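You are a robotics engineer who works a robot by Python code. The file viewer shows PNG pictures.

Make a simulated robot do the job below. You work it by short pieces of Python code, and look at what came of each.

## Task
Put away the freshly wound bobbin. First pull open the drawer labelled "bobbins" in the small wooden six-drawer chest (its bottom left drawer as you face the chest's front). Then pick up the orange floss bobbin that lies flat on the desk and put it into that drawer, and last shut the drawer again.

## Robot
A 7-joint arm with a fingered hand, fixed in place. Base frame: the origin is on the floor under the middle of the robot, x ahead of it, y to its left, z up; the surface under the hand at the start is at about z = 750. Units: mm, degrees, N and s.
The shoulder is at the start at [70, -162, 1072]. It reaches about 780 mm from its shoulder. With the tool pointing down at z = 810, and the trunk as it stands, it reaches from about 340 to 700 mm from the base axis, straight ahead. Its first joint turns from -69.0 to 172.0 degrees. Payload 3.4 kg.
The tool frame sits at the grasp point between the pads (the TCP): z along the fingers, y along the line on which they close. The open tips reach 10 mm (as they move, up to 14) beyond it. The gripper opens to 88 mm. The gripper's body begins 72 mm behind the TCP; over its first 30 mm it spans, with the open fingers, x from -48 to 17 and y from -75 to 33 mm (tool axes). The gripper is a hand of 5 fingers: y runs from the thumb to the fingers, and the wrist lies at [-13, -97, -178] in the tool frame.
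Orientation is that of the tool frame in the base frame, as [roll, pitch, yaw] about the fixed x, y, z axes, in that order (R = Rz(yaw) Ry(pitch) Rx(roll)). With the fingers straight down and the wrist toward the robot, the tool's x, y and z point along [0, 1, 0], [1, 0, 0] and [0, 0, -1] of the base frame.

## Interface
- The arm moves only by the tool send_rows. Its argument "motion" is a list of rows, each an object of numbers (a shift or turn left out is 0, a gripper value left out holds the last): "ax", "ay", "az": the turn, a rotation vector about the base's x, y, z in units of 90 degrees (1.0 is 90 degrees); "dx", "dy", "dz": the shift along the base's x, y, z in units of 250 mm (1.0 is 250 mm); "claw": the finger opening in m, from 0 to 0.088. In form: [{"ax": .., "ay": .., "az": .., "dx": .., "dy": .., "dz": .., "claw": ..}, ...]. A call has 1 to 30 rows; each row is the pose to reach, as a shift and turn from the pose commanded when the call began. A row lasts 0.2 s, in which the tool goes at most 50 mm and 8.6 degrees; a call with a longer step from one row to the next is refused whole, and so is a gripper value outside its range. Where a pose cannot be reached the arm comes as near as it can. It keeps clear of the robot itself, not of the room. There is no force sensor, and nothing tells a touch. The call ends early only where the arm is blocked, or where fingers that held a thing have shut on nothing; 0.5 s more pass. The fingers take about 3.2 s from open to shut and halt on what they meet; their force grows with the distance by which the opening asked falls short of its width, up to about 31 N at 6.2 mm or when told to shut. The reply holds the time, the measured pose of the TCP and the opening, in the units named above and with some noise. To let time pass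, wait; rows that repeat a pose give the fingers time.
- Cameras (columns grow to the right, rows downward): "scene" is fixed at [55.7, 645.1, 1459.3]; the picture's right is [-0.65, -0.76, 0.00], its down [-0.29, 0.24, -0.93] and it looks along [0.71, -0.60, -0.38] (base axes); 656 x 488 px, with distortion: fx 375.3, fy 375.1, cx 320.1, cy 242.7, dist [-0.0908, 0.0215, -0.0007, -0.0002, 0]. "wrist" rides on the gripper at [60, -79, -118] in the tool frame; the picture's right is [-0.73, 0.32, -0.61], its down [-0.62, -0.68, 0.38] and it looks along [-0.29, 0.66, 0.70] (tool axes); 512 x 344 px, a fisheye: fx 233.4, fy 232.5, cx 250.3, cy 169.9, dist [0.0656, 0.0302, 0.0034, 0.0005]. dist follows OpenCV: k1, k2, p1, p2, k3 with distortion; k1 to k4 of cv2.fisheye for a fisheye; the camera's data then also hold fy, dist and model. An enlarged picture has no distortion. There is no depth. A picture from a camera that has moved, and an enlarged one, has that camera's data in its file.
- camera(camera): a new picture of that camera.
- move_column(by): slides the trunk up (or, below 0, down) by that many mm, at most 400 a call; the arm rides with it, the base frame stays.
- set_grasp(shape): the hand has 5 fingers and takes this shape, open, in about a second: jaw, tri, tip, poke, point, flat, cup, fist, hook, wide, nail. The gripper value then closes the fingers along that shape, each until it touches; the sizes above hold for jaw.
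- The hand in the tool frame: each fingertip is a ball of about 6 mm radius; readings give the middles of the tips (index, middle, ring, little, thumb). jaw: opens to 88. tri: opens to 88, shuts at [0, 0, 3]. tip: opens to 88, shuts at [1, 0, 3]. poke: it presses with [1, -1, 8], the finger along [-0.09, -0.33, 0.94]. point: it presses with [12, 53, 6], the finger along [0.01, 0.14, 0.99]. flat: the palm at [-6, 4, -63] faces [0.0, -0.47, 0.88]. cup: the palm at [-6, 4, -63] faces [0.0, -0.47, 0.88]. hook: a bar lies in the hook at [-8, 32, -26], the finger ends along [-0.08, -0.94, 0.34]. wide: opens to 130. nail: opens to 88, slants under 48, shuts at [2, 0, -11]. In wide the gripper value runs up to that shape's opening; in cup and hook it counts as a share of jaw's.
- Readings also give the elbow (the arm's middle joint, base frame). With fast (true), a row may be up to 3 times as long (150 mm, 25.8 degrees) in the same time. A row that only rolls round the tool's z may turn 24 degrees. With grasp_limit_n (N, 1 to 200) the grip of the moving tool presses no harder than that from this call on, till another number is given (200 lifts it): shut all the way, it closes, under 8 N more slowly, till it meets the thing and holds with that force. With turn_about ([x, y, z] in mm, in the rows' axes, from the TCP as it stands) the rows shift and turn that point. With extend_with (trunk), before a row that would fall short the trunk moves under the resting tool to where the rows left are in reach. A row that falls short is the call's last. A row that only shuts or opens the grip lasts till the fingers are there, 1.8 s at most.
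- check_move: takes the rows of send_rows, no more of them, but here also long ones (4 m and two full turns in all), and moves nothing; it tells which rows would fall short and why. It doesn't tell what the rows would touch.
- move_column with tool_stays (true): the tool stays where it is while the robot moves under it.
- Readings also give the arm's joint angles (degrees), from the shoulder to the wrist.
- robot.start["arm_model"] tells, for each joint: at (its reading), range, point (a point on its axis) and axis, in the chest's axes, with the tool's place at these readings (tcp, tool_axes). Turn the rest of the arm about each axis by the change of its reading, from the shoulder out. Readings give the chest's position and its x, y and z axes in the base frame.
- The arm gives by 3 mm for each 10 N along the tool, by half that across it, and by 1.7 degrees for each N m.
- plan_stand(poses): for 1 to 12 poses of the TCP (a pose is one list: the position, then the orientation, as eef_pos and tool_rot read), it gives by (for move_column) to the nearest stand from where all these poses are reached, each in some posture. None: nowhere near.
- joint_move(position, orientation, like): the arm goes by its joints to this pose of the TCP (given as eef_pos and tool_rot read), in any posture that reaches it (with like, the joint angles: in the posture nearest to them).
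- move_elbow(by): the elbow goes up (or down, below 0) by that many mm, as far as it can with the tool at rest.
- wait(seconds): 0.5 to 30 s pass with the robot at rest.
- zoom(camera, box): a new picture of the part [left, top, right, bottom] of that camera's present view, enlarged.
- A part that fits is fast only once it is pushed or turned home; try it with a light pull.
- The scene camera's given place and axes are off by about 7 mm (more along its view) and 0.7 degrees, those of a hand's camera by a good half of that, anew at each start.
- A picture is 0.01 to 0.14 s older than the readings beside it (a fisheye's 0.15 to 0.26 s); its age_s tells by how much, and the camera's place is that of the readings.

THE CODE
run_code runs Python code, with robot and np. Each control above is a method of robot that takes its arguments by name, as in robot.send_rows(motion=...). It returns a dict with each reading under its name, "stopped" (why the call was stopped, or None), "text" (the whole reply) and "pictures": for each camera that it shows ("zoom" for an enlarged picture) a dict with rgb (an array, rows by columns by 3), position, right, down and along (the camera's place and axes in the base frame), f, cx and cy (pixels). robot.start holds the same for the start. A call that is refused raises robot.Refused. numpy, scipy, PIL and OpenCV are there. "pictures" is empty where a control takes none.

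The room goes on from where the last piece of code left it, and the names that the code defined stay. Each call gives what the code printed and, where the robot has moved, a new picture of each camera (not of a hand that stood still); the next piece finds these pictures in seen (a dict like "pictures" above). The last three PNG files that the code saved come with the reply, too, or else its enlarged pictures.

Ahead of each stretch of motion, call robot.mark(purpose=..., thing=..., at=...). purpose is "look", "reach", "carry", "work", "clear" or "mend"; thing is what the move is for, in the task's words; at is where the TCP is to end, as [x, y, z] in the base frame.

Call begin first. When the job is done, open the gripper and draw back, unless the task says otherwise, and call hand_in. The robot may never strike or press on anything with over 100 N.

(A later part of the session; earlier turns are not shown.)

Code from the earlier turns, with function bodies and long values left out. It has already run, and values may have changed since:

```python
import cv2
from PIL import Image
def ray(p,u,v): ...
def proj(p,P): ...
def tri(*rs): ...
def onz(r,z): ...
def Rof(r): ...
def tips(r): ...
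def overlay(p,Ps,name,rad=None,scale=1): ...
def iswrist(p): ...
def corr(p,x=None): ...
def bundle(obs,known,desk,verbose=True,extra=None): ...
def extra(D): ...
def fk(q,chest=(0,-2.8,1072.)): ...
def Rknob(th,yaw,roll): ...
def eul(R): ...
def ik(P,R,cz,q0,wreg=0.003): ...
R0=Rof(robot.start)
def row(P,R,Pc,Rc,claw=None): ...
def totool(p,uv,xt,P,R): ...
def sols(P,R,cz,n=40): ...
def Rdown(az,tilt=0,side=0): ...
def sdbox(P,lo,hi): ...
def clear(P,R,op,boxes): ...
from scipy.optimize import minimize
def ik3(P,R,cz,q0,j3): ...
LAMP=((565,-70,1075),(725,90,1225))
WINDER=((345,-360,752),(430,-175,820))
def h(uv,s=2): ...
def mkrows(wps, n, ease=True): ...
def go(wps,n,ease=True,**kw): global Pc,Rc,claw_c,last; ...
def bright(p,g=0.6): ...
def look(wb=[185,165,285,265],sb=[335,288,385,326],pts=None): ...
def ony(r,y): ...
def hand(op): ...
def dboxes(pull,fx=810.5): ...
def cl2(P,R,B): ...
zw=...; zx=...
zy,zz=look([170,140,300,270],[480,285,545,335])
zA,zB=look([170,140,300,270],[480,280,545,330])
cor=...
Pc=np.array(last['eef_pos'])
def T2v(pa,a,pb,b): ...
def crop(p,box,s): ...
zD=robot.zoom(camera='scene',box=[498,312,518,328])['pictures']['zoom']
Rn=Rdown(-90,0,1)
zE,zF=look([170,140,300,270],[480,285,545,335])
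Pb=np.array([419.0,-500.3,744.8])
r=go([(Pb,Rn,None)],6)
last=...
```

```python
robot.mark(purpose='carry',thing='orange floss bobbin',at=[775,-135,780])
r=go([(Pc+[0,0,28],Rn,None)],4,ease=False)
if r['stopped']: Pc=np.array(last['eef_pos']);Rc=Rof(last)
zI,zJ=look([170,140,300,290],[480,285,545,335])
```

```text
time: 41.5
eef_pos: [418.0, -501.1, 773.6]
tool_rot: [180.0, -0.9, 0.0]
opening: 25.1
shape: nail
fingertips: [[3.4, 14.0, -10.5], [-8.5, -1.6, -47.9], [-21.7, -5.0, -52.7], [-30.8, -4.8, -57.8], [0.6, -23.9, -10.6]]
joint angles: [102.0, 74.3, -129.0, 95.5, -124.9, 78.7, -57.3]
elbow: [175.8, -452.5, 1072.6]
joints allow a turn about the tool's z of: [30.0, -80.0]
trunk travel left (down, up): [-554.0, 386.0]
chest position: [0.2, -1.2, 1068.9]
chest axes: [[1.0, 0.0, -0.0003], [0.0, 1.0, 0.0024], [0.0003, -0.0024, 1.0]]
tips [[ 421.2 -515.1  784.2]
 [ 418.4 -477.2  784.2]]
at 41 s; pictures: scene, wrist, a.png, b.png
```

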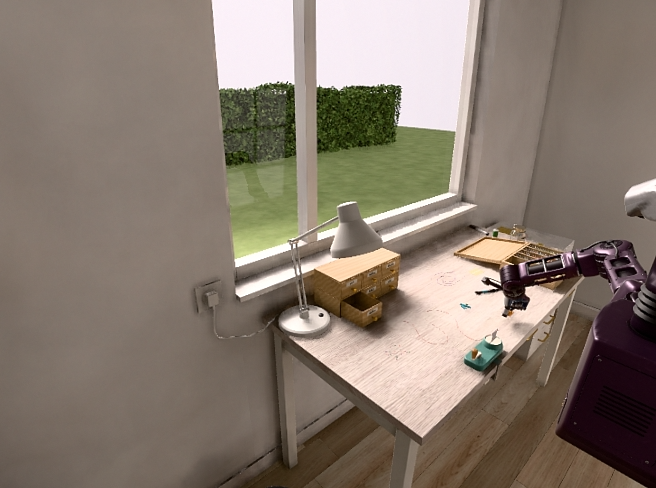

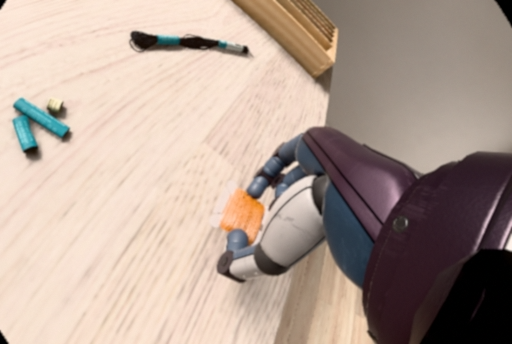

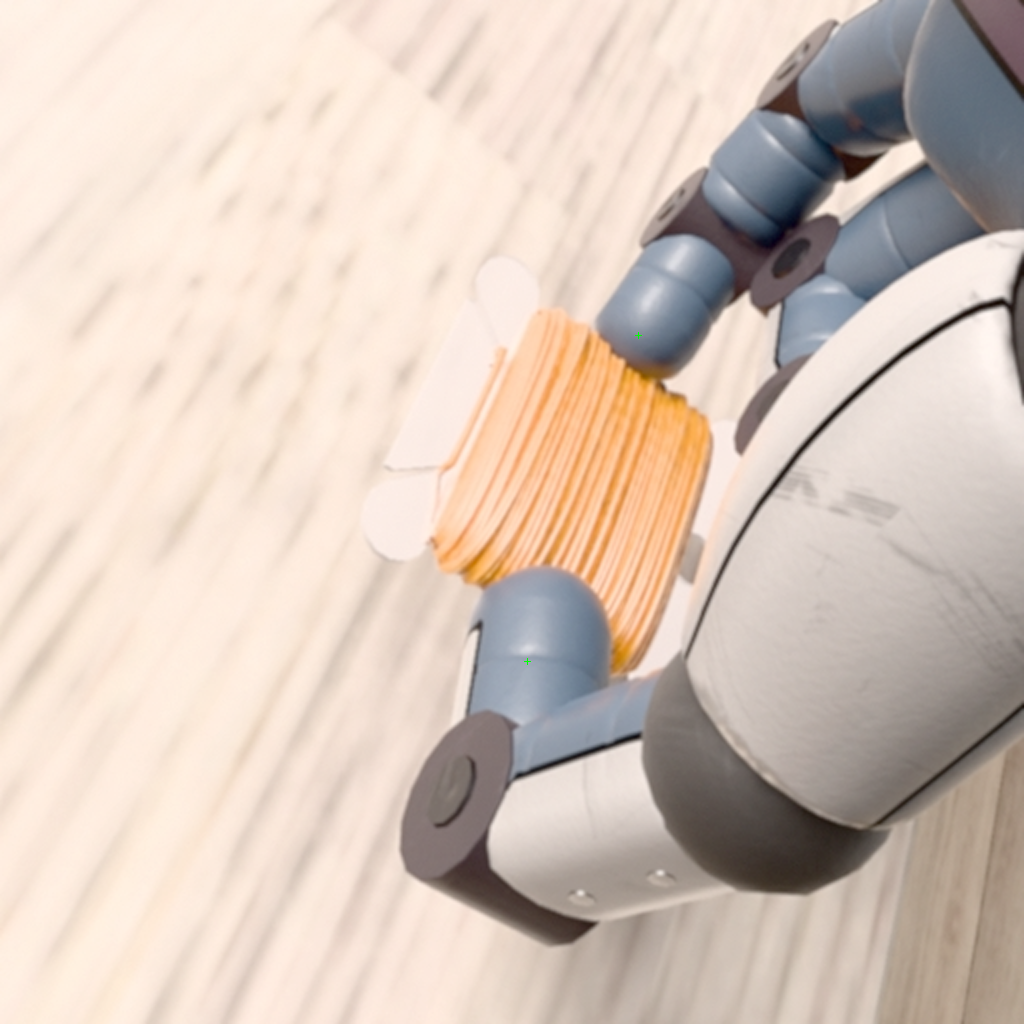

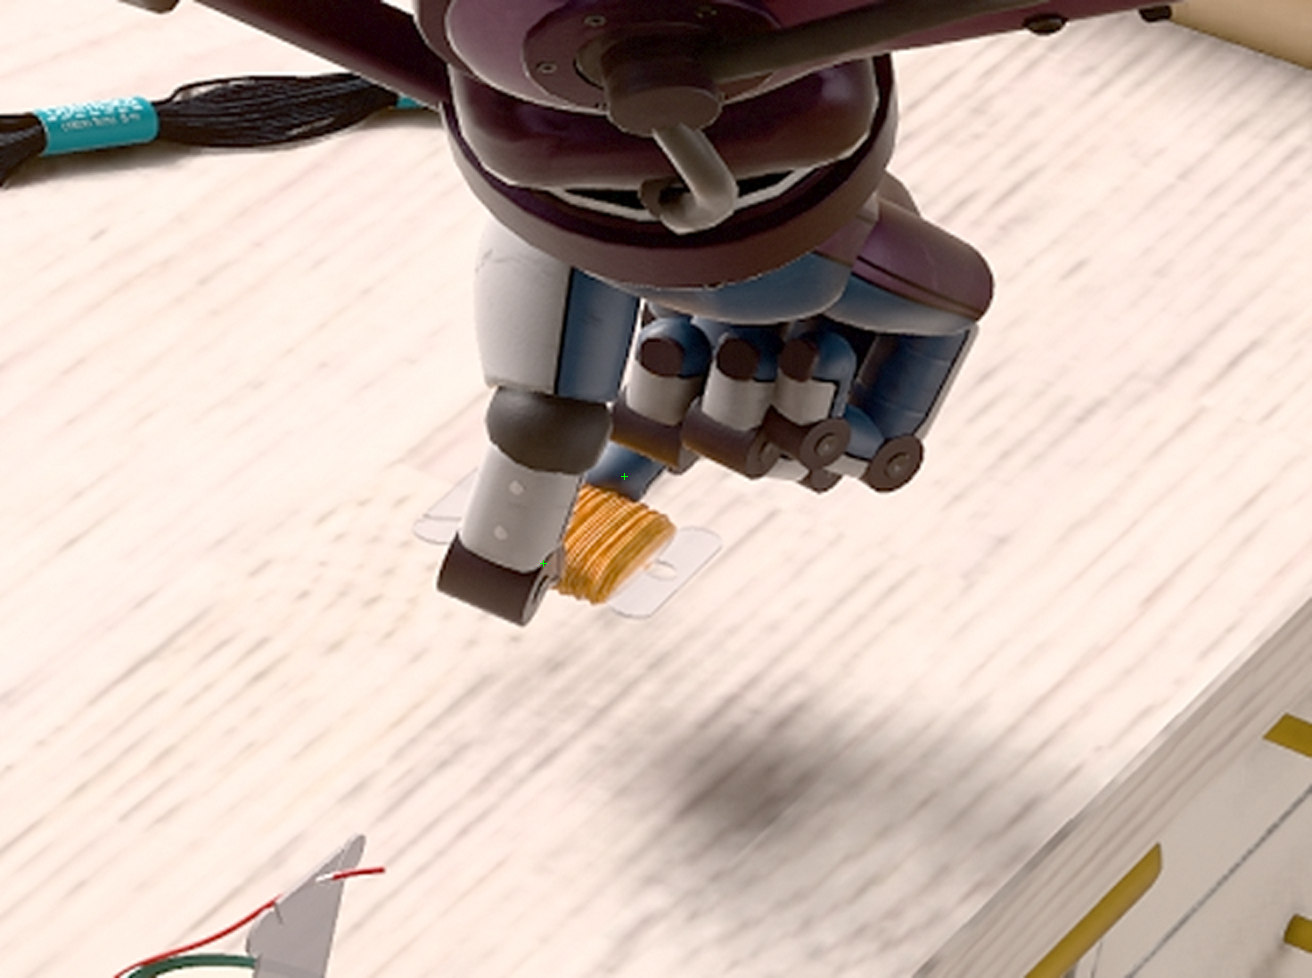

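```python
zK=robot.zoom(camera='wrist',box=[240,110,340,210])['pictures']['zoom']
Image.fromarray(cv2.resize(bright(zK,.7)['rgb'],None,fx=2,fy=2)).save('a.png')
Pm=np.array([418.6,-500.3,773.4]);Rm=Rof(last)
def wtool(p,uv,xt):
    # ray in tool frame from the nominal mount + calibration
    q=dict(p);W0=robot.start['pictures']['wrist'];c=corr(W0)
    q['position']=R0.T@(c['position']-W0['position'])+np.array([60,-79.5,-118]);
    for k in ('right','down','along'):q[k]=R0.T@c[k]
    o,d=ray(q,*h(uv));return o+d*(xt-o[0])/d[0]
for n,a,b in [('screw1',(581,897),(501,532)),('screw2',(660,877),(516,487)),('slit',(386,467),(424,514))]:
    P,e=T2v(zI,a,zJ,b);print(n,Rm.T@(P-Pm),e)
for n,p,uv,xt in [('tIP',zI,(450,790),8.5),('ttip',zI,(543,635),.6),('tMCP',zI,(765,775),1),('itip',zI,(652,322),3),('iDIP',zI,(672,208),10),('iPIP',zI,(797,66),12),('mPIP',zI,(792,260),-2),
  ('open tIP',zE,(440,972),8.5),('open itip',zE,(733,298),0),('open iDIP',zE,(767,164),7.5),('open iPIP',zE,(892,25),10)]:
    print(n,wtool(p,uv,xt))
for n,uv,xt in [('tIP far',(541,593),-7.5),('lPIP',(898,463),-43),('lDIP',(826,444),-39),('rDIP',(765,452),-29),('lMCP',(945,295),-39),('tMCP',(549,425),0)]:
    print(n,totool(corr(zJ),h(uv),xt,Pm,Rm))
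for n,uv,y in [('lPIP',(898,463),16),('lDIP',(826,444),-3),('rDIP',(765,452),0),('rPIP',(820,472),21),('lMCP edge',(994,290),15)]:
    o,d=ray(corr(zJ),*h(uv));o=Rm.T@(o-Pm);d=Rm.T@d;print(n,o+d*(y-o[1])/d[1])
```

```text
screw1 [ -1.  -45.4 -28.3] 1.8
screw2 [ -1.1 -44.4 -37. ] 1.7
slit [ 21.4 -15.6  -7.3] 2.0
tIP [  8.5 -41.7 -22.4]
ttip [  0.6 -21.2 -11.5]
tMCP [  1.  -39.2 -49.7]
itip [  3.   16.4 -11.5]
iDIP [ 10.   24.  -19.2]
iPIP [ 12.   33.8 -37.2]
mPIP [ -2.   23.  -26.4]
open tIP [  8.5 -44.8 -25.3]
open itip [  0.   30.2 -10.5]
open iDIP [  7.5  36.8 -20.8]
open iPIP [ 10.   43.  -38.2]
tIP far [ -7.5 -44.1 -17.9]
lPIP [-43.   -2.6 -44.1]
lDIP [-39.  -27.9 -56.6]
rDIP [-29.  -22.9 -47.8]
lMCP [-39.   12.7 -68.8]
tMCP [  0.  -36.5 -44.4]
lPIP [-37.8  16.  -33.5]
lDIP [-31.9  -3.  -42.4]
rDIP [-22.3   0.  -34.7]
rPIP [-25.2  21.  -23.1]
lMCP edge [-45.3  15.  -71.9]
at 41 s; pictures: a.png
```

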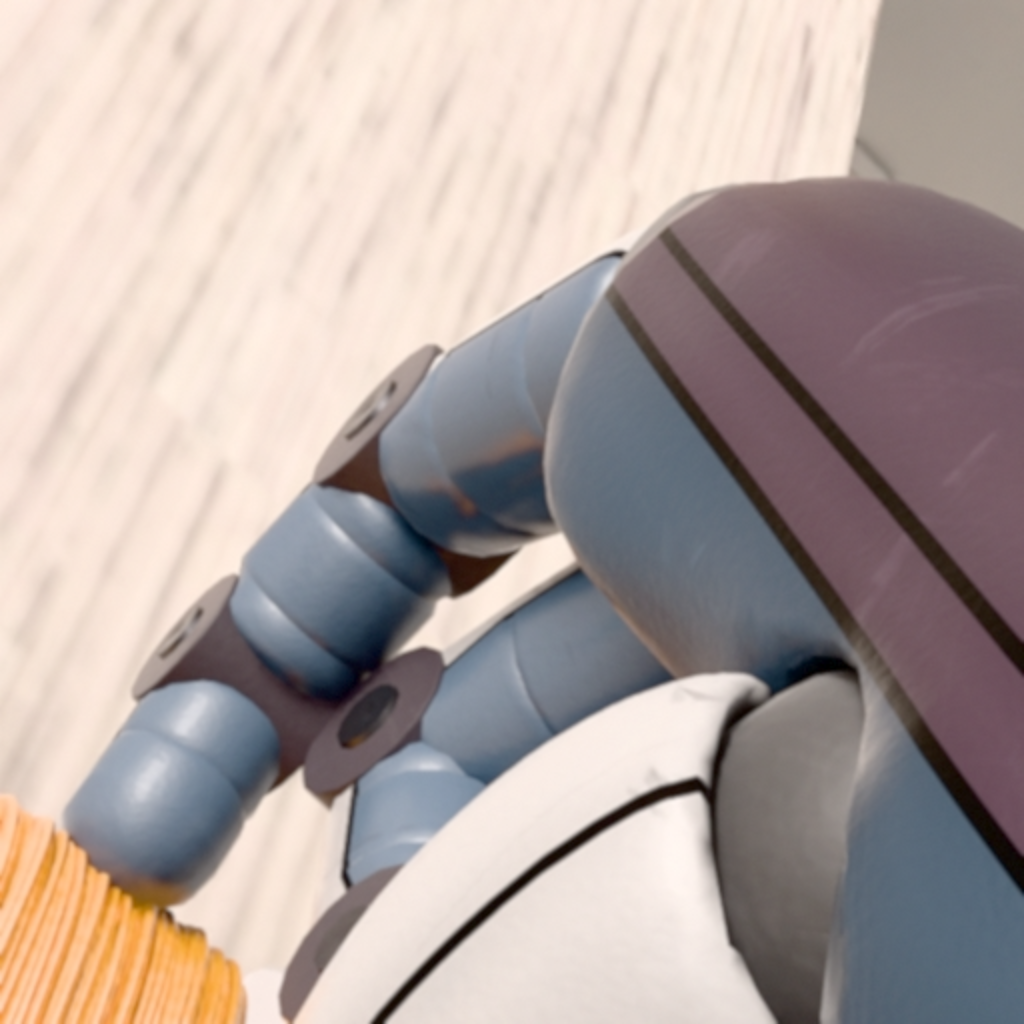

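```python
def handn(o):  # o: 0 holding .. 1 open 43
    L=[]
    def cap(a,b,ra,rb,n=4):
        for t in np.linspace(0,1,n):L.append(np.r_[np.array(a)*(1-t)+np.array(b)*t,ra*(1-t)+rb*t])
    m=lambda a,b:np.array(a)*(1-o)+np.array(b)*o
    iT=m((3,16,-11),(0,29,-10.5));iD=m((3.5,24,-19),(1,36.5,-21));iP=m((5,34,-37),(3,43,-38));iM=(8,26,-67)
    tT=m((.5,-22,-11),(.5,-27,-12));tI=m((.5,-41.5,-21),(.5,-45,-24));tM=m((0,-38,-47),(0,-41,-49));tB=np.array([-2,-21,-78])
    cap(iT,iD,6,7,3);cap(tT,tI,7,8,5)
    cap(iD,iP,7,7.5,5);cap(iP,iM,7.5,10,7);cap(tI,tM,8,9.5,6);cap(tM,tM*.55+tB*.45,9.5,13);cap(tM*.55+tB*.45,tB,13,13)
    for M,Pp,Dd,Tt in [((-9,28,-67),(-8,24,-26.5),(-8,2,-31),(-8,-2,-45)),((-24,25,-69),(-22,22,-28),(-20,0,-35),(-21,-5,-52)),((-38,17,-72),(-35,16,-36),(-30,-3,-43),(-31,-6,-56))]:
        cap(M,Pp,9,7.5,7);cap(Pp,Dd,7.5,7,4);cap(Dd,Tt,7,6,2)
    for x in (7,-14,-35): cap((x,20,-72),(x,-35,-102),13,15,7)
    L.append([-13,-46,-115,33]);L.append([-13,-70,-142,38]);L.append([-13,-97,-178,52]);L.append([60,-85,-125,25])
    return np.array(L)
BOB=np.array([[1.5+sx*16.5,-3+sy*15,-7,4.5] for sx in(-1,1) for sy in (-1,1)])
Hh=np.vstack([handn(0.5),BOB])
B=[((712.5,-191.5,755),(716.5,-97.5,815)),((712.5,-191.5,755),(835,-188,815)),((712.5,-101,755),(835,-97.5,815)),((809,-402,815),(942,-91,886)),((712,-191,755),(835,-97,759.5))]
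KS=np.array([795,-144.8,841.7])
def cl3(P,R,H=None):
    H=Hh if H is None else H
    W=P+H[:,:3]@R.T
    return np.r_[[(sdbox(W,np.array(lo,float),np.array(hi,float))-H[:,3]).min() for lo,hi in B],(np.linalg.norm(W-KS,axis=1)-H[:,3]-7).min()]
for z in (760,768,778,790):
  for az in (-55,-45,-35,-25,-10,20,40):
    def cons(v):
        P=np.array([v[0],v[1],z]);R=Rdown(az,v[2],v[3]);w=P+R@[-13,-97,-178]
        return np.r_[cl3(P,R)[[0,1,2,3,5]]-v[4],565-np.linalg.norm(w-[71.5,-160,972])]
    s=minimize(lambda v:-v[4]+0.0005*(v[2]**2+v[3]**2),[778,-140,18,-az*.4,0],bounds=[(745,810),(-170,-118),(-10,35),(-35,40),(-30,30)],constraints=dict(type='ineq',fun=cons),method='SLSQP')
    P=np.array([s.x[0],s.x[1],z]);R=Rdown(az,*s.x[2:4])
    print(z,az,s.x,cl3(P,R),round(cons(s.x)[-1],1),'bobbin z',round((P+R@[1.5,-3,-7])[2],1))
```

```text
760 -55 [ 766.8 -147.3   16.    21.6   -8.9] [-8.9 -8.9  4.  28.7 -5.5 27. ] -0.0 bobbin z 766.0
760 -45 [ 773.8 -142.2   18.6   17.4   -3.6] [-3.6 -3.6  3.7 16.7 -5.9 13.6] -0.0 bobbin z 765.8
760 -35 [ 780.  -137.2   19.8   13.8    1. ] [ 1.   1.   4.6  6.9 -6.4  3.8] -0.0 bobbin z 765.7
760 -25 [ 781.4 -131.3   19.8    9.3    2.2] [ 2.2  7.3  2.2  2.2 -5.9  2.2] -0.0 bobbin z 765.7
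760 -10 [ 779.5 -147.1   19.9   -4.     1.2] [ 1.2  1.2 19.9  1.2 -4.8  1.2] 0.1 bobbin z 765.4
760 20 [ 786.5 -154.    22.9  -20.6    1.7] [ 1.7  6.5 15.3  4.1 -6.3  1.7] 6.3 bobbin z 764.4
760 40 [ 784.2 -157.4   17.2  -28.5    0.9] [ 0.9  0.9 11.6  8.4 -4.3  0.9] 0.0 bobbin z 764.3
768 -55 [ 772.9 -142.    15.    24.6   -3.8] [-3.8 -3.8 -0.5 22.5 -0.5 20.4] -0.0 bobbin z 774.0
768 -45 [ 782.1 -139.1   21.    20.1    1.3] [ 1.3  1.3  1.3  9.8 -1.1  5.8] -0.0 bobbin z 773.5
768 -35 [ 782.1 -139.1   22.5   15.4    0.7] [ 0.7  0.7  6.9  5.4 -0.3  0.7] 4.9 bobbin z 773.5
768 -25 [ 785.2 -140.5   32.    -0.5    1.9] [ 1.9 11.   1.9  2.6 -3.3  1.9] 0.0 bobbin z 772.3
768 -10 [ 785.2 -152.6   32.6  -14.9    0.7] [ 0.7  5.5  1.5  0.7 -4.6  3.8] 4.0 bobbin z 771.8
768 20 [ 789.8 -140.8   30.8  -13.2    1.4] [ 1.4 10.3 14.3  1.4 -2.9  1.4] 9.7 bobbin z 772.0
768 40 [ 787.6 -138.1   25.1  -25.4    0.8] [ 0.8  9.7  0.8  6.4 -4.9  0.8] 3.0 bobbin z 771.9
778 -55 [ 785.  -143.9   24.9   27.4    1.5] [ 1.5  1.5  1.5 13.   5.8 11.3] 0.0 bobbin z 783.0
778 -45 [ 781.2 -140.9   21.9   18.3    2.6] [2.6 2.6 2.6 9.7 9.1 2.6] 0.0 bobbin z 783.5
778 -35 [ 773.  -139.4   13.9   13.5   -0. ] [-0.  -0.   7.2  8.  12.9 -0. ] 0.2 bobbin z 784.2
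778 -25 [ 776.8 -140.2   19.5   14.9   -2.8] [-2.8 -2.8 11.8  5.5 10.8 -2.8] 13.2 bobbin z 783.7
778 -10 [ 779.4 -143.7   25.5  -15.8    0.2] [ 0.2 16.1  5.1  0.2  7.9  0.2] -0.0 bobbin z 782.4
778 20 [ 784.7 -124.3   35.     4.5    0.2] [0.2 2.  0.7 5.5 4.1 0.2] -0.0 bobbin z 782.1
778 40 [ 778.4 -134.9   22.4  -18.7   -1.2] [-1.2 20.1  2.8  9.7  7.9 -1.2] -0.0 bobbin z 782.5
790 -55 [ 773.7 -146.5   22.3   21.2    2.2] [ 2.2  2.2  2.2 17.3 20.2 15.4] -0.0 bobbin z 795.4
790 -45 [ 776.9 -144.2   23.1   14.6    3.9] [ 3.9  3.9  3.9 13.  21.7  4.1] -0.0 bobbin z 795.4
790 -35 [ 780.4 -159.5   30.7    3.2    3.7] [ 3.7  3.7 17.   8.1 19.7  3.7] -0.0 bobbin z 794.5
790 -25 [ 780.4 -163.9   27.2   -1.3    3.1] [ 3.1  3.1 27.8  3.6 22.5  3.1] 4.8 bobbin z 794.8
790 -10 [ 774.7 -127.2   17.2   -5.     0.2] [ 0.2 26.   0.2  0.2 25.8  0.2] 0.0 bobbin z 795.6
790 20 [ 776.4 -125.    20.8  -12.6   -1.9] [-1.9 35.1 -1.9  7.4 22.3 -1.9] 10.8 bobbin z 795.0
790 40 [ 771.5 -135.7   19.7  -16.2   -1.6] [-1.6 18.7  7.5 14.1 21.5 -1.6] 0.0 bobbin z 794.9
at 41 s; pictures: none, as the robot has not moved
```

```python
CZ=935
def allcl(P,R,H,floor=False):
    W=P+H[:,:3]@R.T
    return np.concatenate([sdbox(W,np.array(lo,float),np.array(hi,float))-H[:,3] for lo,hi in (B if floor else B[:4])]+[np.linalg.norm(W-KS,axis=1)-H[:,3]-7])
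Hp=np.vstack([handn(0.45),BOB])
def solve(z,v0,reg=0.0,cap=12):
    def cons(v):
        P=np.array([v[0],v[1],z]);R=Rdown(*v[2:5]);w=P+R@[-13,-97,-178]
        return np.r_[allcl(P,R,Hp)-v[5],563-np.linalg.norm(w-[71.5,-160,CZ])]
    s=minimize(lambda v:-v[5]+0.0006*(v[3]**2+v[4]**2)+reg*np.sum((v[:5]-v0[:5])**2),v0,bounds=[(720,810),(-175,-115),(-70,50),(-10,35),(-35,40),(-30,cap)],constraints=dict(type='ineq',fun=cons),method='SLSQP')
    return s.x
for z in (770,776,782):
  for v0 in ([781,-140,-43,21,18,0],[783,-133,-25,24,6,0],[783,-150,-30,30,0,0]):
    v=solve(z,np.array(v0,float));print(z,v,cl3(np.r_[v[:2],z],Rdown(*v[2:5]),Hp))
v=np.array([781,-140,-43,21,18,0.]);path=[]
for z in range(774,856,6):
    v=solve(z,v,reg=0.01 if path else 0,cap=10);path.append(np.r_[v[:2],z,v[2:]]);print(path[-1],cl3(path[-1][:3],Rdown(*v[2:5]),Hp))
```

```text
770 [ 784.7 -142.1  -45.    25.4   17.7    3. ] [3.  3.  3.  8.4 0.2 3. ]
770 [ 784.2 -145.   -20.8   32.4   -8.     2.3] [ 2.3 10.7  2.3  2.3 -2.   2.3]
770 [ 784.7 -142.1  -45.    25.4   17.7    3. ] [3.  3.  3.  8.4 0.2 3. ]
776 [ 783.7 -143.9  -46.7   26.3   17.8    3.1] [3.1 3.1 3.1 9.8 5.9 3.1]
776 [ 780.7 -131.9  -19.9   24.2    0.1    1.2] [ 1.2 15.8  1.2  1.2 10.   1.2]
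776 [ 786.5 -145.1  -48.    29.3   19.3    3.2] [3.2 3.2 3.2 8.8 4.7 3.2]
782 [ 778.3 -142.2  -45.3   21.4   16.3    3.1] [ 3.1  3.1  3.1 11.9 13.8  3.1]
782 [ 780.5 -130.2  -18.8   25.1   -0.2    0.8] [ 0.8 18.4  0.8  2.1 15.6  0.8]
782 [ 778.3 -142.2  -45.3   21.4   16.3    3.1] [ 3.1  3.1  3.1 11.9 13.8  3.1]
[ 783.2 -142.7  774.   -45.8   24.7   17.7    3. ] [3.  3.  3.  9.5 4.4 3. ]
[ 781.6 -142.7  780.   -46.4   23.8   18.     3. ] [ 3.   3.   3.  10.4 10.6  3. ]
[ 779.8 -142.2  786.   -45.7   23.4   18.2    3.4] [ 3.4  3.4  3.4 11.5 16.6  3.4]
[ 777.2 -146.1  792.   -45.3   24.3   13.7    4.8] [ 4.8  4.8  4.8 13.3 23.6  4.8]
[ 778.9 -152.2  798.   -42.2   24.5   11.4    8.3] [ 8.3  8.3 12.4 10.  30.1  8.3]
[ 778.4 -153.6  804.   -42.2   23.    11.9   10. ] [10.7 11.5 14.8 10.1 36.4 10. ]
[ 771.7 -157.2  810.   -42.3   21.     9.9    8.4] [ 8.4  8.4 18.3 15.1 43.6  8.4]
[ 767.  -161.4  816.   -45.7   20.3   10.5    7.9] [ 7.9  7.9 21.2 20.4 49.7  7.9]
[ 763.3 -165.2  822.   -46.6   18.9   10.3   10. ] [10.  11.  26.7 23.6 56.2 10. ]
[ 762.6 -165.8  828.   -46.4   18.1   10.3   10. ] [15.2 16.6 30.6 23.9 62.4 10. ]
[ 762.3 -165.8  834.   -45.9   17.5   10.4   10. ] [20.9 22.4 34.7 23.8 68.6 10.9]
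[ 762.  -165.9  840.   -45.4   17.    10.5   10. ] [26.8 28.2 39.3 23.7 74.7 13.2]
[ 761.7 -165.9  846.   -45.    16.6   10.6   10. ] [31.9 33.6 44.3 24.1 80.8 16.6]
[ 761.4 -165.9  852.   -44.5   16.2   10.7   10. ] [36.8 38.4 49.5 24.6 86.9 20.8]
at 41 s; pictures: none, as the robot has not moved
```

```python
Rd=Rdown(-45,22,14)
qq=np.array(last['joint angles'])
for P,R,cz in [([445,-475,805],Rdown(-82,2,6),1068),([560,-360,835],Rdown(-62,10,11),1068),([715,-210,838],Rdown(-47,19,12),1068),([715,-210,838],Rdown(-47,19,12),940),([762,-165,835],Rd,940),([781,-143,778],Rdown(-45,24,17),940)]:
  for j3 in (-100,-130):
    q,e=ik3(np.array(P,float),R,cz,qq,j3);print(P,cz,q,round(e,1),fk(q,(0,-2.8,cz))[2][3],clear(np.array(P,float),R,40,[LAMP,WINDER]))
  qq=q
wp=[([445,-475,805],Rdown(-82,2,6),None),([560,-360,835],Rdown(-62,10,11),None),([725,-200,838],Rdown(-47,20,12),None)]
print(robot.check_move(motion=mkrows(wp,22)[0])['text'])
```

```text
[445, -475, 805] 1068 [  93.2   77.4 -112.3  102.2 -132.6   81.   -61.1] 1.2 [ 164.1 -457.9 1063.4] [310.5  77.1]
[445, -475, 805] 1068 [ 107.5   75.1 -130.   102.2 -130.1   78.   -57.8] 0.0 [ 171.8 -455.1 1081.6] [310.5  77.1]
[560, -360, 835] 1068 [  87.6   59.6 -102.7   99.7 -142.6   81.   -63.9] 0.2 [ 250.5 -414.4 1054.9] [191.2  97.6]
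[560, -360, 835] 1068 [ 106.3   54.4 -130.    99.7 -135.7   72.4  -53.6] 0.0 [ 265.1 -400.6 1106.6] [191.2  97.6]
[715, -210, 838] 1068 [  83.6   25.  -100.    62.1 -148.9   68.4  -73.4] 0.0 [ 359.9 -267.4 1031.2] [ 73.3 161.3]
[715, -210, 838] 1068 [  96.7   19.4 -130.    62.1 -131.3   58.3  -60. ] 0.0 [ 369.3 -243.9 1085. ] [ 73.3 161.3]
[715, -210, 838] 940 [  98.2   26.8 -100.    66.2 -137.4   75.1  -82.8] 0.0 [ 356.6 -276.3  976.8] [ 73.3 161.3]
[715, -210, 838] 940 [ 112.1   20.9 -130.    66.2 -118.5   62.1  -72. ] 0.0 [ 352.1 -251.5 1034.8] [ 73.3 161.3]
[762, -165, 835] 940 [  95.2   13.5 -100.    45.3 -138.7   65.6  -86.4] 0.0 [ 376.6 -206.7  963.4] [ 69.9 190.1]
[762, -165, 835] 940 [ 104.9    9.  -130.    45.3 -115.6   55.7  -77.9] 0.0 [ 373.3 -188.9 1002.1] [ 69.9 190.1]
[781, -143, 778] 940 [  87.5    6.1 -100.    32.5 -145.2   56.3  -81.7] 0.0 [ 380.1 -166.8  921.8] [132.6 176.8]
[781, -143, 778] 940 [  94.5    2.8 -130.    32.5 -120.8   49.6  -73.9] 0.0 [ 380.6 -155.3  946.5] [132.6 176.8]
every row is in reach
fingertips at the last pose, as now bent (base frame): [[732.0, -206.0, 853.0], [701.0, -200.0, 879.0], [688.0, -206.0, 881.0], [679.0, -213.0, 884.0], [706.0, -182.0, 840.0]]
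at 41 s; pictures: scene, wrist
```

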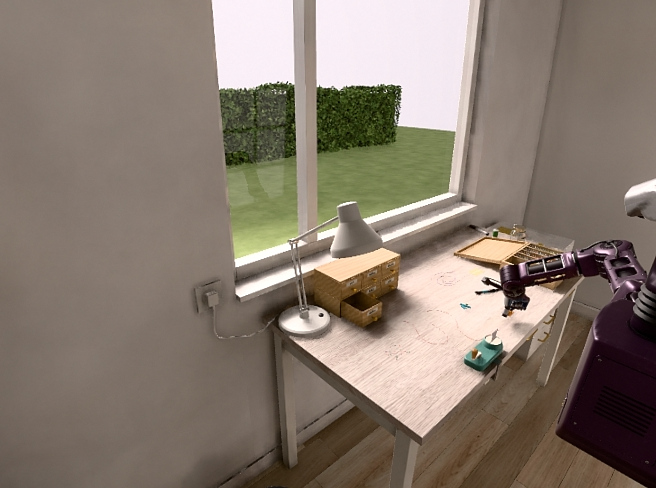

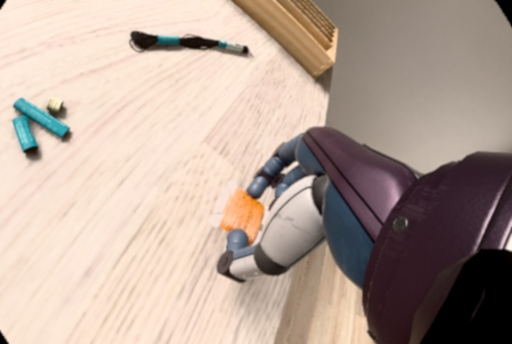

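```python
robot.mark(purpose='carry',thing='orange floss bobbin into the drawer labelled "bobbins"',at=[781,-143,778])
wp=[([445,-475,805],Rdown(-82,2,6),None),([560,-360,835],Rdown(-62,10,11),None),([738,-188,840],Rdown(-46,20,12),None)]
r=go(wp,23)
if r is not None and r['stopped'] is None:
    last=robot.move_column(by=-125,tool_stays=True);print(last['text'])
zL,zM=look([130,90,350,310],[325,265,405,335],pts=np.array(cor))
```

```text
time: 46.8
eef_pos: [738.8, -187.8, 839.1]
tool_rot: [159.9, -11.2, 47.9]
opening: 25.1
shape: nail
fingertips: [[3.4, 14.0, -10.5], [-8.5, -1.6, -47.9], [-21.7, -5.0, -52.7], [-30.8, -4.8, -57.8], [0.6, -23.9, -10.6]]
joint angles: [90.5, 15.5, -118.6, 50.8, -135.3, 59.4, -69.4]
elbow: [377.4, -220.5, 1055.6]
joints allow a turn about the tool's z of: [20.0, -60.0]
trunk travel left (down, up): [-554.0, 386.0]
chest position: [1.0, -1.7, 1066.9]
chest axes: [[1.0, 0.0, -0.0014], [0.0, 1.0, 0.0013], [0.0014, -0.0013, 1.0]]
time: 49.2
eef_pos: [738.6, -187.8, 839.7]
tool_rot: [159.9, -11.2, 47.9]
opening: 25.1
shape: nail
fingertips: [[3.4, 14.0, -10.5], [-8.5, -1.6, -47.9], [-21.7, -5.0, -52.7], [-30.8, -4.8, -57.8], [0.6, -23.9, -10.6]]
joint angles: [103.4, 18.0, -115.6, 55.7, -126.4, 66.0, -80.2]
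elbow: [370.6, -232.7, 1005.2]
trunk travel left (down, up): [-429.0, 511.0]
chest position: [1.4, -0.9, 945.5]
chest axes: [[1.0, 0.0, -0.0013], [0.0, 1.0, 0.0013], [0.0013, -0.0013, 1.0]]
tips [[ 746.  -193.8  854.8]
 [ 719.4 -170.1  841.5]]
at 49 s; pictures: scene, wrist, a.png, b.png
```

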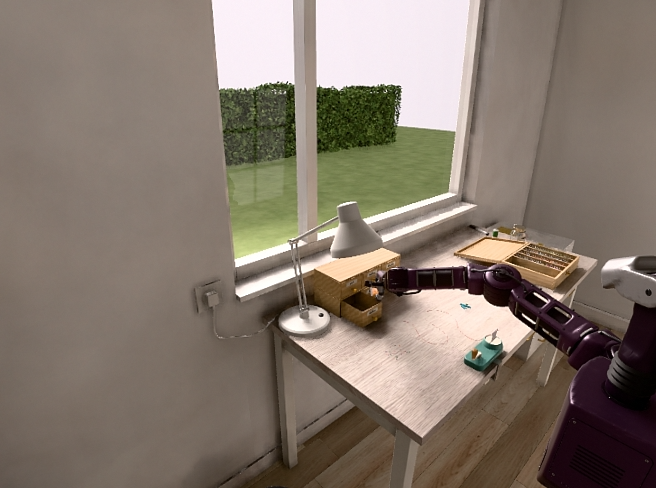

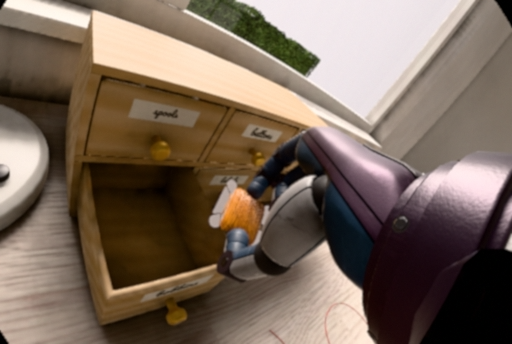

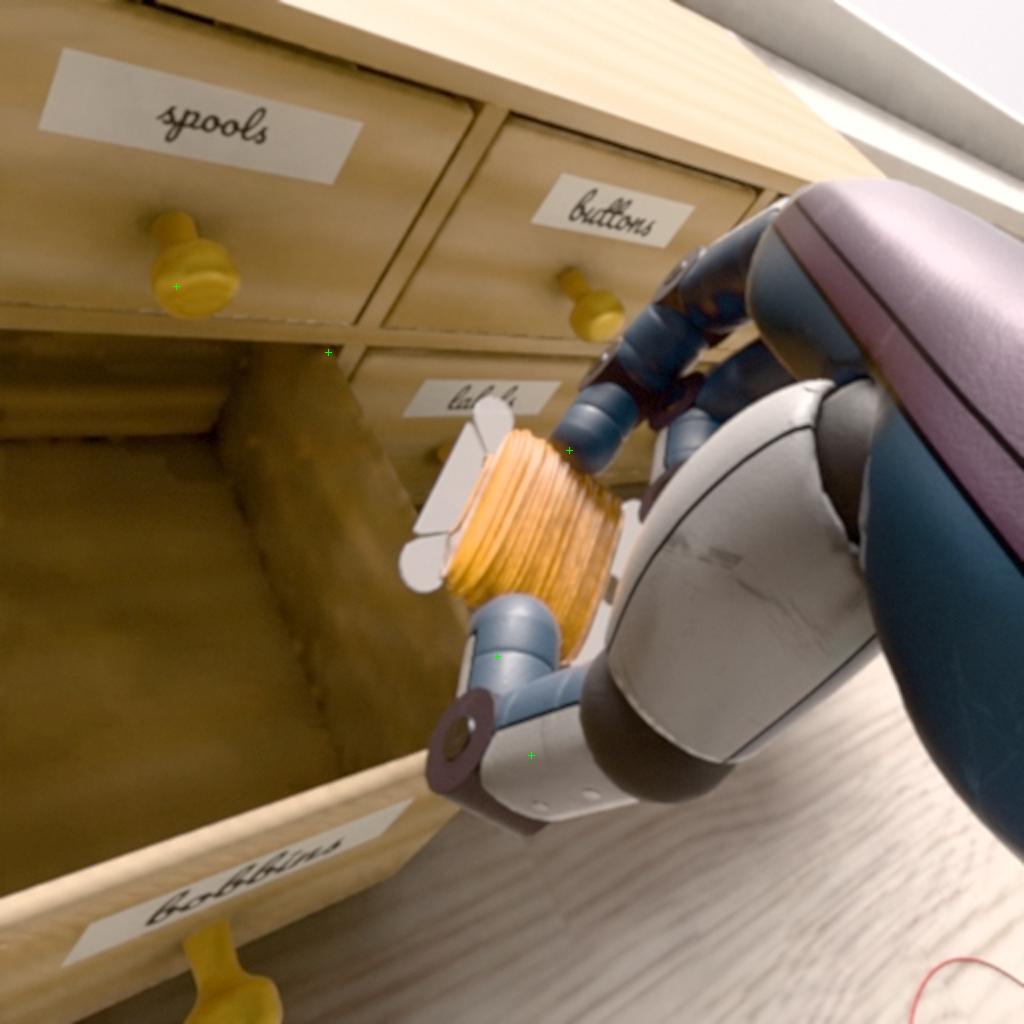

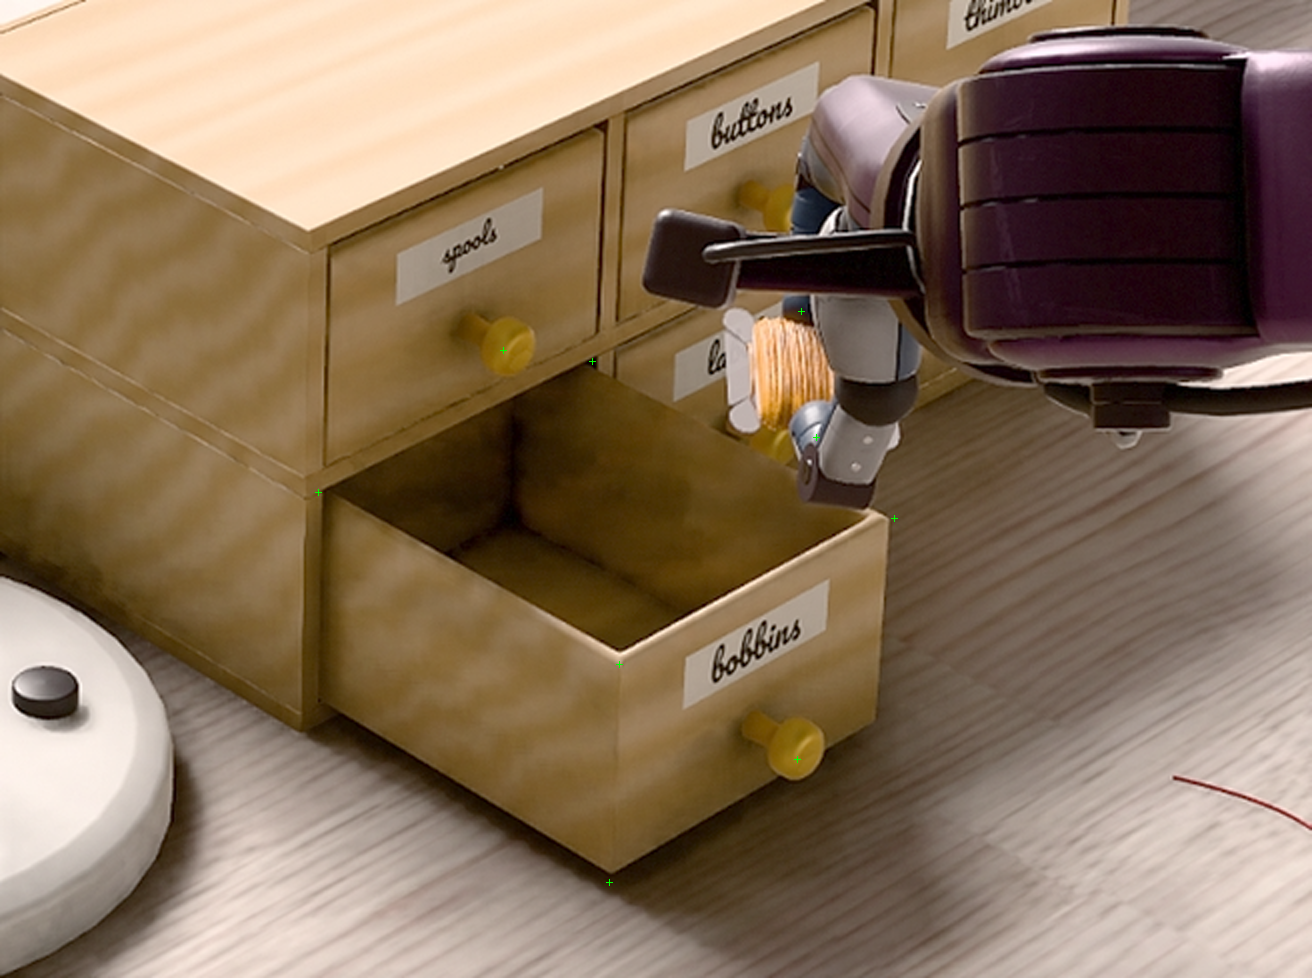

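```python
def wz(box,n=6):
    ps=[robot.camera(camera='wrist')['pictures']['wrist'] for i in range(n)]
    z=robot.zoom(camera='wrist',box=box)['pictures']['zoom'];ps.append(z)
    print('cam pos sd',np.std([p['position'] for p in ps],0),'mount',Rc.T@(np.mean([p['position'] for p in ps],0)-Pc))
    z=dict(z)
    for k in ('position','right','down','along'):z[k]=np.mean([p[k] for p in ps],0)
    return z
def lines(p,segs,name,scale=2,sph=None):
    im=cv2.resize(bright(p,.7)['rgb'],None,fx=scale,fy=scale,interpolation=cv2.INTER_CUBIC)
    f=lambda P:tuple(int(round((x+.5)*scale-.5)) for x in proj(p,P)[0])
    for a,b in segs: cv2.line(im,f(a),f(b),(0,255,0),1)
    if sph is not None:
        for s in sph: cv2.circle(im,f(s[:3]),int(scale*s[3]*p['f']/((s[:3]-p['position'])@p['along'])),(255,0,0),1)
    Image.fromarray(im).save(name)
def dseg(xf=716.5,yl=-101,yr=-188,zt=815,xc=809,xb=832,zf=759.5):
    return [((xf,yl,zt),(xf,yr,zt)),((xf,yl,zt),(xc,yl,zt)),((xf,yr,zt),(xc,yr,zt)),((xc,yl,zt),(xc,yr,zt)),((xb,yl,zf),(xb,yr,zf)),((xb,yr,zf),(xf,yr,zf)),((xb,yl,zf),(xf,yl,zf))]
zN=wz([65,135,275,340])
lines(corr(zN),dseg(),'a.png',sph=[np.r_[KS,7]])
H0=np.vstack([handn(0)[:-25],BOB])
lines(corr(zM),dseg(),'b.png',sph=np.c_[Pc+H0[:,:3]@Rc.T,H0[:,3]])
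```

```text
cam pos sd [0. 0. 0.] mount [  60.1  -78.7 -118.5]
at 49 s; pictures: a.png, b.png
```

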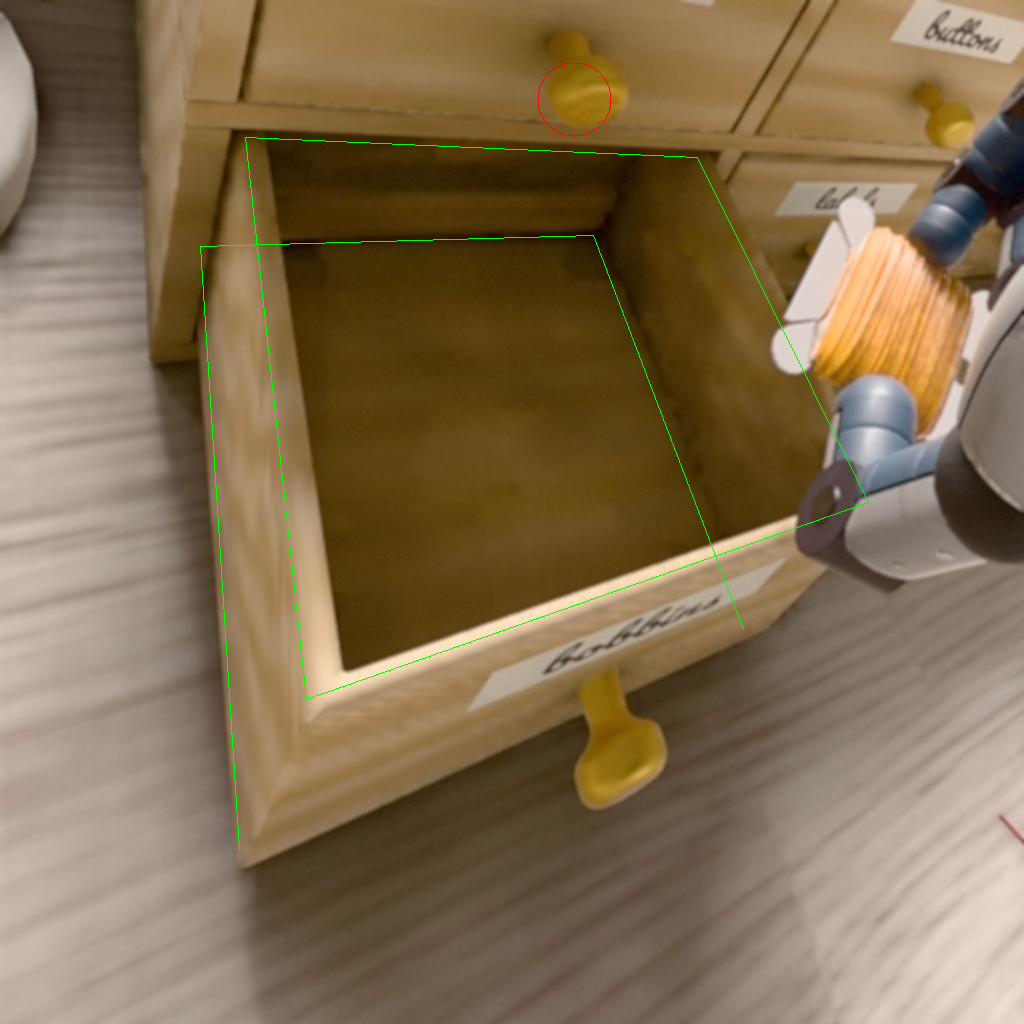

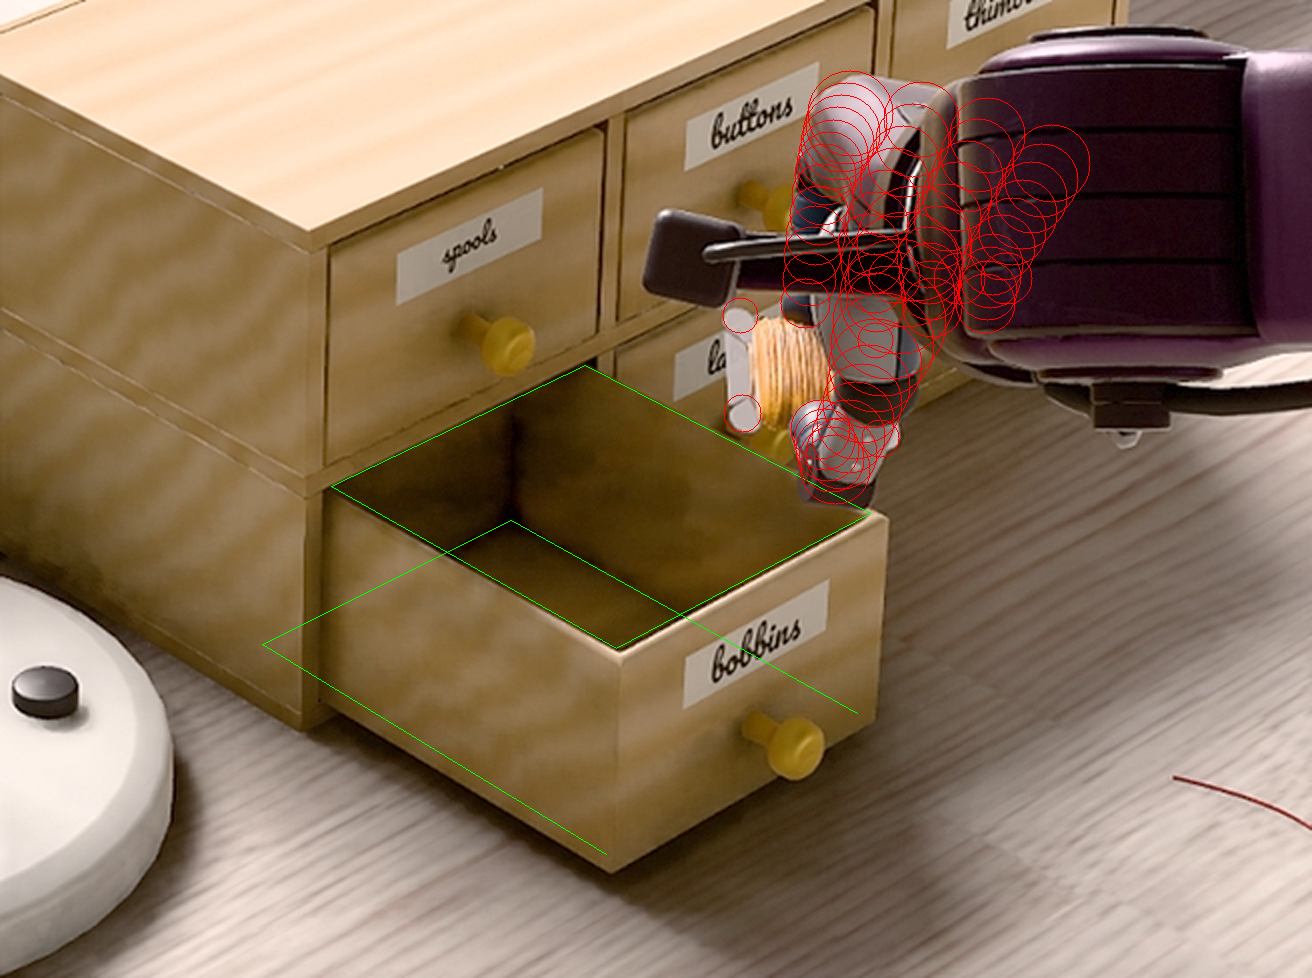

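```python
for n,a,b in [('inner FL',(344,671),(619,650)),('outer FBL',(244,869),(611,873)),('inner L at chest',(268,138),(339,487)),('spools knob',(588,91),(508,346)),('bob knob',(621,762),(796,748)),('chest BFL',(152,363),(302,729)),('rail L',(186,126),(306,497)),('rail R',(722,151),(596,363)),('label TL',(487,678),(685,654)),('label TR',(785,561),(828,581)),('label BL',(468,711),(683,707)),('back floor R',(598,236),(512,522))]:
    P,e=T2v(zN,a,zM,b);print(n,P,e)
for n,a,b in [('screw1',(897,567),(855,467)),('screw2',(944,555),(868,440)),('IP hub',(826,508),(808,470)),('lobe near',(794,350),(744,418)),('lobe far',(856,218),(738,323))]:
    P,e=T2v(zN,a,zM,b);print(n,P,Rc.T@(P-Pc),e)
for n,a in [('inner FL',(344,671)),('inner F',(795,515)),('inner L',(268,138)),('outer L',(236,130)),('outer R',(722,168)),('outer R2',(786,300))]:
    print(n,onz(ray(corr(zN),*h(a)),815))
```

```text
inner FL [ 719.4 -105.6  811.1] 0.1
outer FBL [ 714.9 -101.7  754.8] 0.4
inner L at chest [ 810.2 -104.5  813.2] 0.4
spools knob [ 798.8 -149.   840.1] 0.7
bob knob [ 701.8 -148.9  774.6] 0.3
chest BFL [809.9 -93.6 749.5] 0.1
rail L [810.2 -93.5 814.9] 0.5
rail R [ 823.9 -207.7  802.3] 0.9
label TL [ 714.1 -122.2  805.5] 0.1
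label TR [ 715.4 -173.7  803.2] 0.7
label BL [ 715.  -123.7  790.2] 0.3
back floor R [ 834.3 -191.   756.6] 0.2
screw1 [ 697.  -157.7  848.9] [ -3.  -44.3 -26.7] 0.4
screw2 [ 694.3 -158.4  856.9] [ -3.6 -42.8 -35.1] 0.5
IP hub [ 709.1 -155.9  843.1] [  5.2 -39.5 -17. ] 0.4
lobe near [ 736.4 -165.   841.2] [ 16.  -16.2  -3.9] 0.6
lobe far [ 757.5 -185.6  849.9] [16.4 14.5 -1.9] 0.6
inner FL [ 718.1 -104.8  815. ]
inner F [ 718.6 -171.7  815. ]
inner L [ 808.9 -104.2  815. ]
outer L [810.6 -99.9 815. ]
outer R [ 805.4 -193.5  815. ]
outer R2 [ 764.2 -192.6  815. ]
at 49 s; pictures: none, as the robot has not moved
```

```python
B=[((714,-193,755),(718.4,-100,815)),((714,-193,755),(835,-188.8,815)),((714,-104.4,755),(835,-100,815)),((809.5,-402,815),(942,-93,886)),((714,-193,755),(835,-100,759.5))]
KS=np.array([796,-147.3,841.7]);CZ=945
Hp=np.vstack([handn(0.3),BOB])
for z in (774,780,786):
  for v0 in ([781,-143,-45,23,18,0],[783,-150,-25,30,-5,0]):
    v=solve(z,np.array(v0,float));print(z,v,cl3(np.r_[v[:2],z],Rdown(*v[2:5]),Hp))
v=np.array([783,-145,-45,24,17,0.]);path=[]
for z in range(776,842,5):
    v=solve(z,v,reg=0.02 if path else 0.002,cap=7);path.append(np.r_[v[:2],z,v[2:]]);print(path[-1],cl3(path[-1][:3],Rdown(*v[2:5]),Hp))
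```

```text
774 [ 784.4 -143.6  -44.5   24.7   17.7    2. ] [2.  2.  2.  9.2 4.4 2. ]
774 [ 786.4 -148.5  -17.4   33.7  -11.5    1.9] [ 1.9 10.2  1.9  1.9  0.7  1.9]
780 [ 780.7 -143.6  -44.6   22.2   16.8    2.1] [ 2.1  2.1  2.1 11.2 11.4  2.1]
780 [ 788.7 -141.8  -15.9   35.    -7.3    1.3] [ 1.3 14.4  1.3  1.3  5.8  1.3]
786 [ 777.1 -143.8  -44.    20.7   15.2    2.3] [ 2.3  2.3  2.3 13.4 18.3  2.3]
786 [ 783.5 -133.2  -18.3   28.3   -0.1    0.6] [ 0.6 18.1  0.6  3.3 17.6  0.6]
[ 784.9 -144.9  776.   -45.5   26.3   17.9    2.1] [2.1 2.1 2.1 9.7 5.9 2.1]
[ 783.8 -145.3  781.   -46.3   25.9   18.1    2. ] [ 2.   2.   2.  10.4 10.9  2. ]
[ 782.4 -144.6  786.   -45.8   25.7   18.8    2.3] [ 2.3  2.3  2.3 11.2 15.8  2.3]
[ 780.3 -145.8  791.   -45.1   25.8   17.     2.9] [ 2.9  2.9  2.9 12.1 21.2  2.9]
[ 778.3 -149.7  796.   -45.6   24.3   14.4    5.6] [ 5.6  5.6  5.6 11.5 27.4  5.6]
[ 777.7 -151.   801.   -45.9   23.2   14.7    7. ] [ 7.9  9.3  7.5 11.5 32.6  7. ]
[ 777.4 -151.4  806.   -45.9   22.5   14.7    7. ] [10.1 13.8  8.3 11.7 37.8  7. ]
[ 771.6 -149.8  811.   -44.9   21.9   12.9    7. ] [ 7.2 16.4  7.  17.1 43.5  7. ]
[ 767.2 -146.5  816.   -43.9   18.2   11.4    6.6] [ 6.6 20.7  6.6 20.2 50.1  6.6]
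[ 764.4 -144.7  821.   -43.    18.3   11.1    7. ] [ 7.9 24.3  9.1 22.7 55.1  7. ]
[ 763.3 -144.   826.   -42.7   18.    10.9    7. ] [11.9 27.5 13.1 23.5 60.3  7. ]
[ 763.2 -144.   831.   -42.7   17.5   10.6    7. ] [17.1 30.7 17.9 23.1 65.5  7. ]
[ 763.2 -144.   836.   -42.7   17.    10.3    7. ] [22.3 34.2 23.  22.7 70.8  8.1]
[ 763.1 -144.   841.   -42.5   16.7   10.3    7. ] [27.3 37.9 28.  22.6 75.9 10.6]
at 49 s; pictures: none, as the robot has not moved
```

```python
wp=[([762,-156,826],Rdown(-45,20,12),None),([772,-152,811],Rdown(-45,22,13),None),([778,-150.5,798],Rdown(-45.5,24,14.5),None)]
Hc=np.vstack([handn(0),BOB])
rows,poses=mkrows(wp,12)
m=np.array([cl3(p,R,Hc) for p,R,c in poses]);print(m)
if m.min()>4:
    robot.mark(purpose='carry',thing='orange floss bobbin into the drawer labelled "bobbins"',at=[784,-145,777])
    r=go(wp,12)
    zO=wz([130,100,360,330],1);zP=robot.zoom(camera='scene',box=[330,275,395,325])['pictures']['zoom']
    sg=dseg(718.4,-104.4,-188.8,815,809.5)
    lines(corr(zO),sg[:4],'a.png',sph=[np.r_[KS,7]]);lines(corr(zP),[],'b.png')
```

```text
[[17.8 18.5 51.3 48.5 73.3 40.8]
 [17.2 19.8 46.  45.5 72.7 35.1]
 [15.8 22.6 38.6 41.  70.8 26.9]
 [14.7 23.1 31.9 36.5 68.  19.5]
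 [13.5 21.2 25.9 32.1 64.5 13. ]
 [10.8 19.5 20.7 27.7 60.7  7.6]
 [ 8.7 17.5 15.9 23.4 55.8  3.7]
 [ 8.1 15.  11.4 19.3 48.6  3.9]
 [ 8.3 14.3  9.4 15.7 41.1  6.9]
 [ 8.  12.3  8.3 13.4 35.4  5.7]
 [ 7.4  8.7  7.7 12.  31.4  5.2]
 [ 7.1  6.9  7.5 11.5 29.4  5.1]]
at 49 s; pictures: none, as the robot has not moved
```

```python
wp=[([760,-156,826],Rdown(-45,19,12),None),([769.5,-153,811],Rdown(-45,20,13),None),([777.5,-150.5,798],Rdown(-45.5,23,14.5),None)]
rows,poses=mkrows(wp,12)
m=np.array([cl3(p,R,Hc) for p,R,c in poses]);print(m)
if m.min()>4:
    robot.mark(purpose='carry',thing='orange floss bobbin into the drawer labelled "bobbins"',at=[784,-145,777])
    r=go(wp,12)
    zO=wz([130,100,360,330],1);zP=robot.zoom(camera='scene',box=[330,275,395,325])['pictures']['zoom']
    sg=dseg(718.4,-104.4,-188.8,815,809.5)
    lines(corr(zO),sg[:4],'a.png',sph=[np.r_[KS,7]]);lines(corr(zP),[],'b.png')
```

```text
[[17.8 18.5 51.2 48.6 73.3 40.8]
 [17.2 20.1 45.7 45.8 72.7 35. ]
 [15.6 23.2 38.  41.5 70.7 26.9]
 [14.2 22.9 31.2 37.2 67.8 19.7]
 [13.6 21.  25.2 33.  64.3 13.5]
 [10.6 19.1 20.4 28.7 60.4  8.5]
 [ 7.5 16.2 15.8 24.6 54.8  5.4]
 [ 6.5 13.4 12.  20.5 47.1  6.3]
 [ 7.2 13.5 10.2 16.8 40.   8.6]
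 [ 7.3 10.9  9.  14.2 34.8  6.9]
 [ 7.2  8.1  8.2 12.5 31.4  6.1]
 [ 7.3  6.7  7.7 11.8 29.7  5.6]]
time: 51.9
eef_pos: [778.4, -150.8, 798.2]
tool_rot: [156.5, -13.4, 50.3]
opening: 25.1
shape: nail
fingertips: [[3.4, 14.0, -10.5], [-8.5, -1.6, -47.9], [-21.7, -5.0, -52.7], [-30.8, -4.8, -57.8], [0.6, -23.9, -10.6]]
joint angles: [93.4, 4.3, -115.9, 31.1, -128.2, 55.7, -82.3]
elbow: [380.7, -159.4, 951.6]
joints allow a turn about the tool's z of: [0.0, -50.0]
trunk travel left (down, up): [-429.0, 511.0]
chest position: [1.6, -0.7, 945.5]
chest axes: [[1.0, 0.0, -0.0015], [0.0, 1.0, 0.0011], [0.0015, -0.0011, 1.0]]
cam pos sd [0. 0. 0.] mount [  59.7  -79.9 -118.1]
at 52 s; pictures: scene, wrist, a.png, b.png
```

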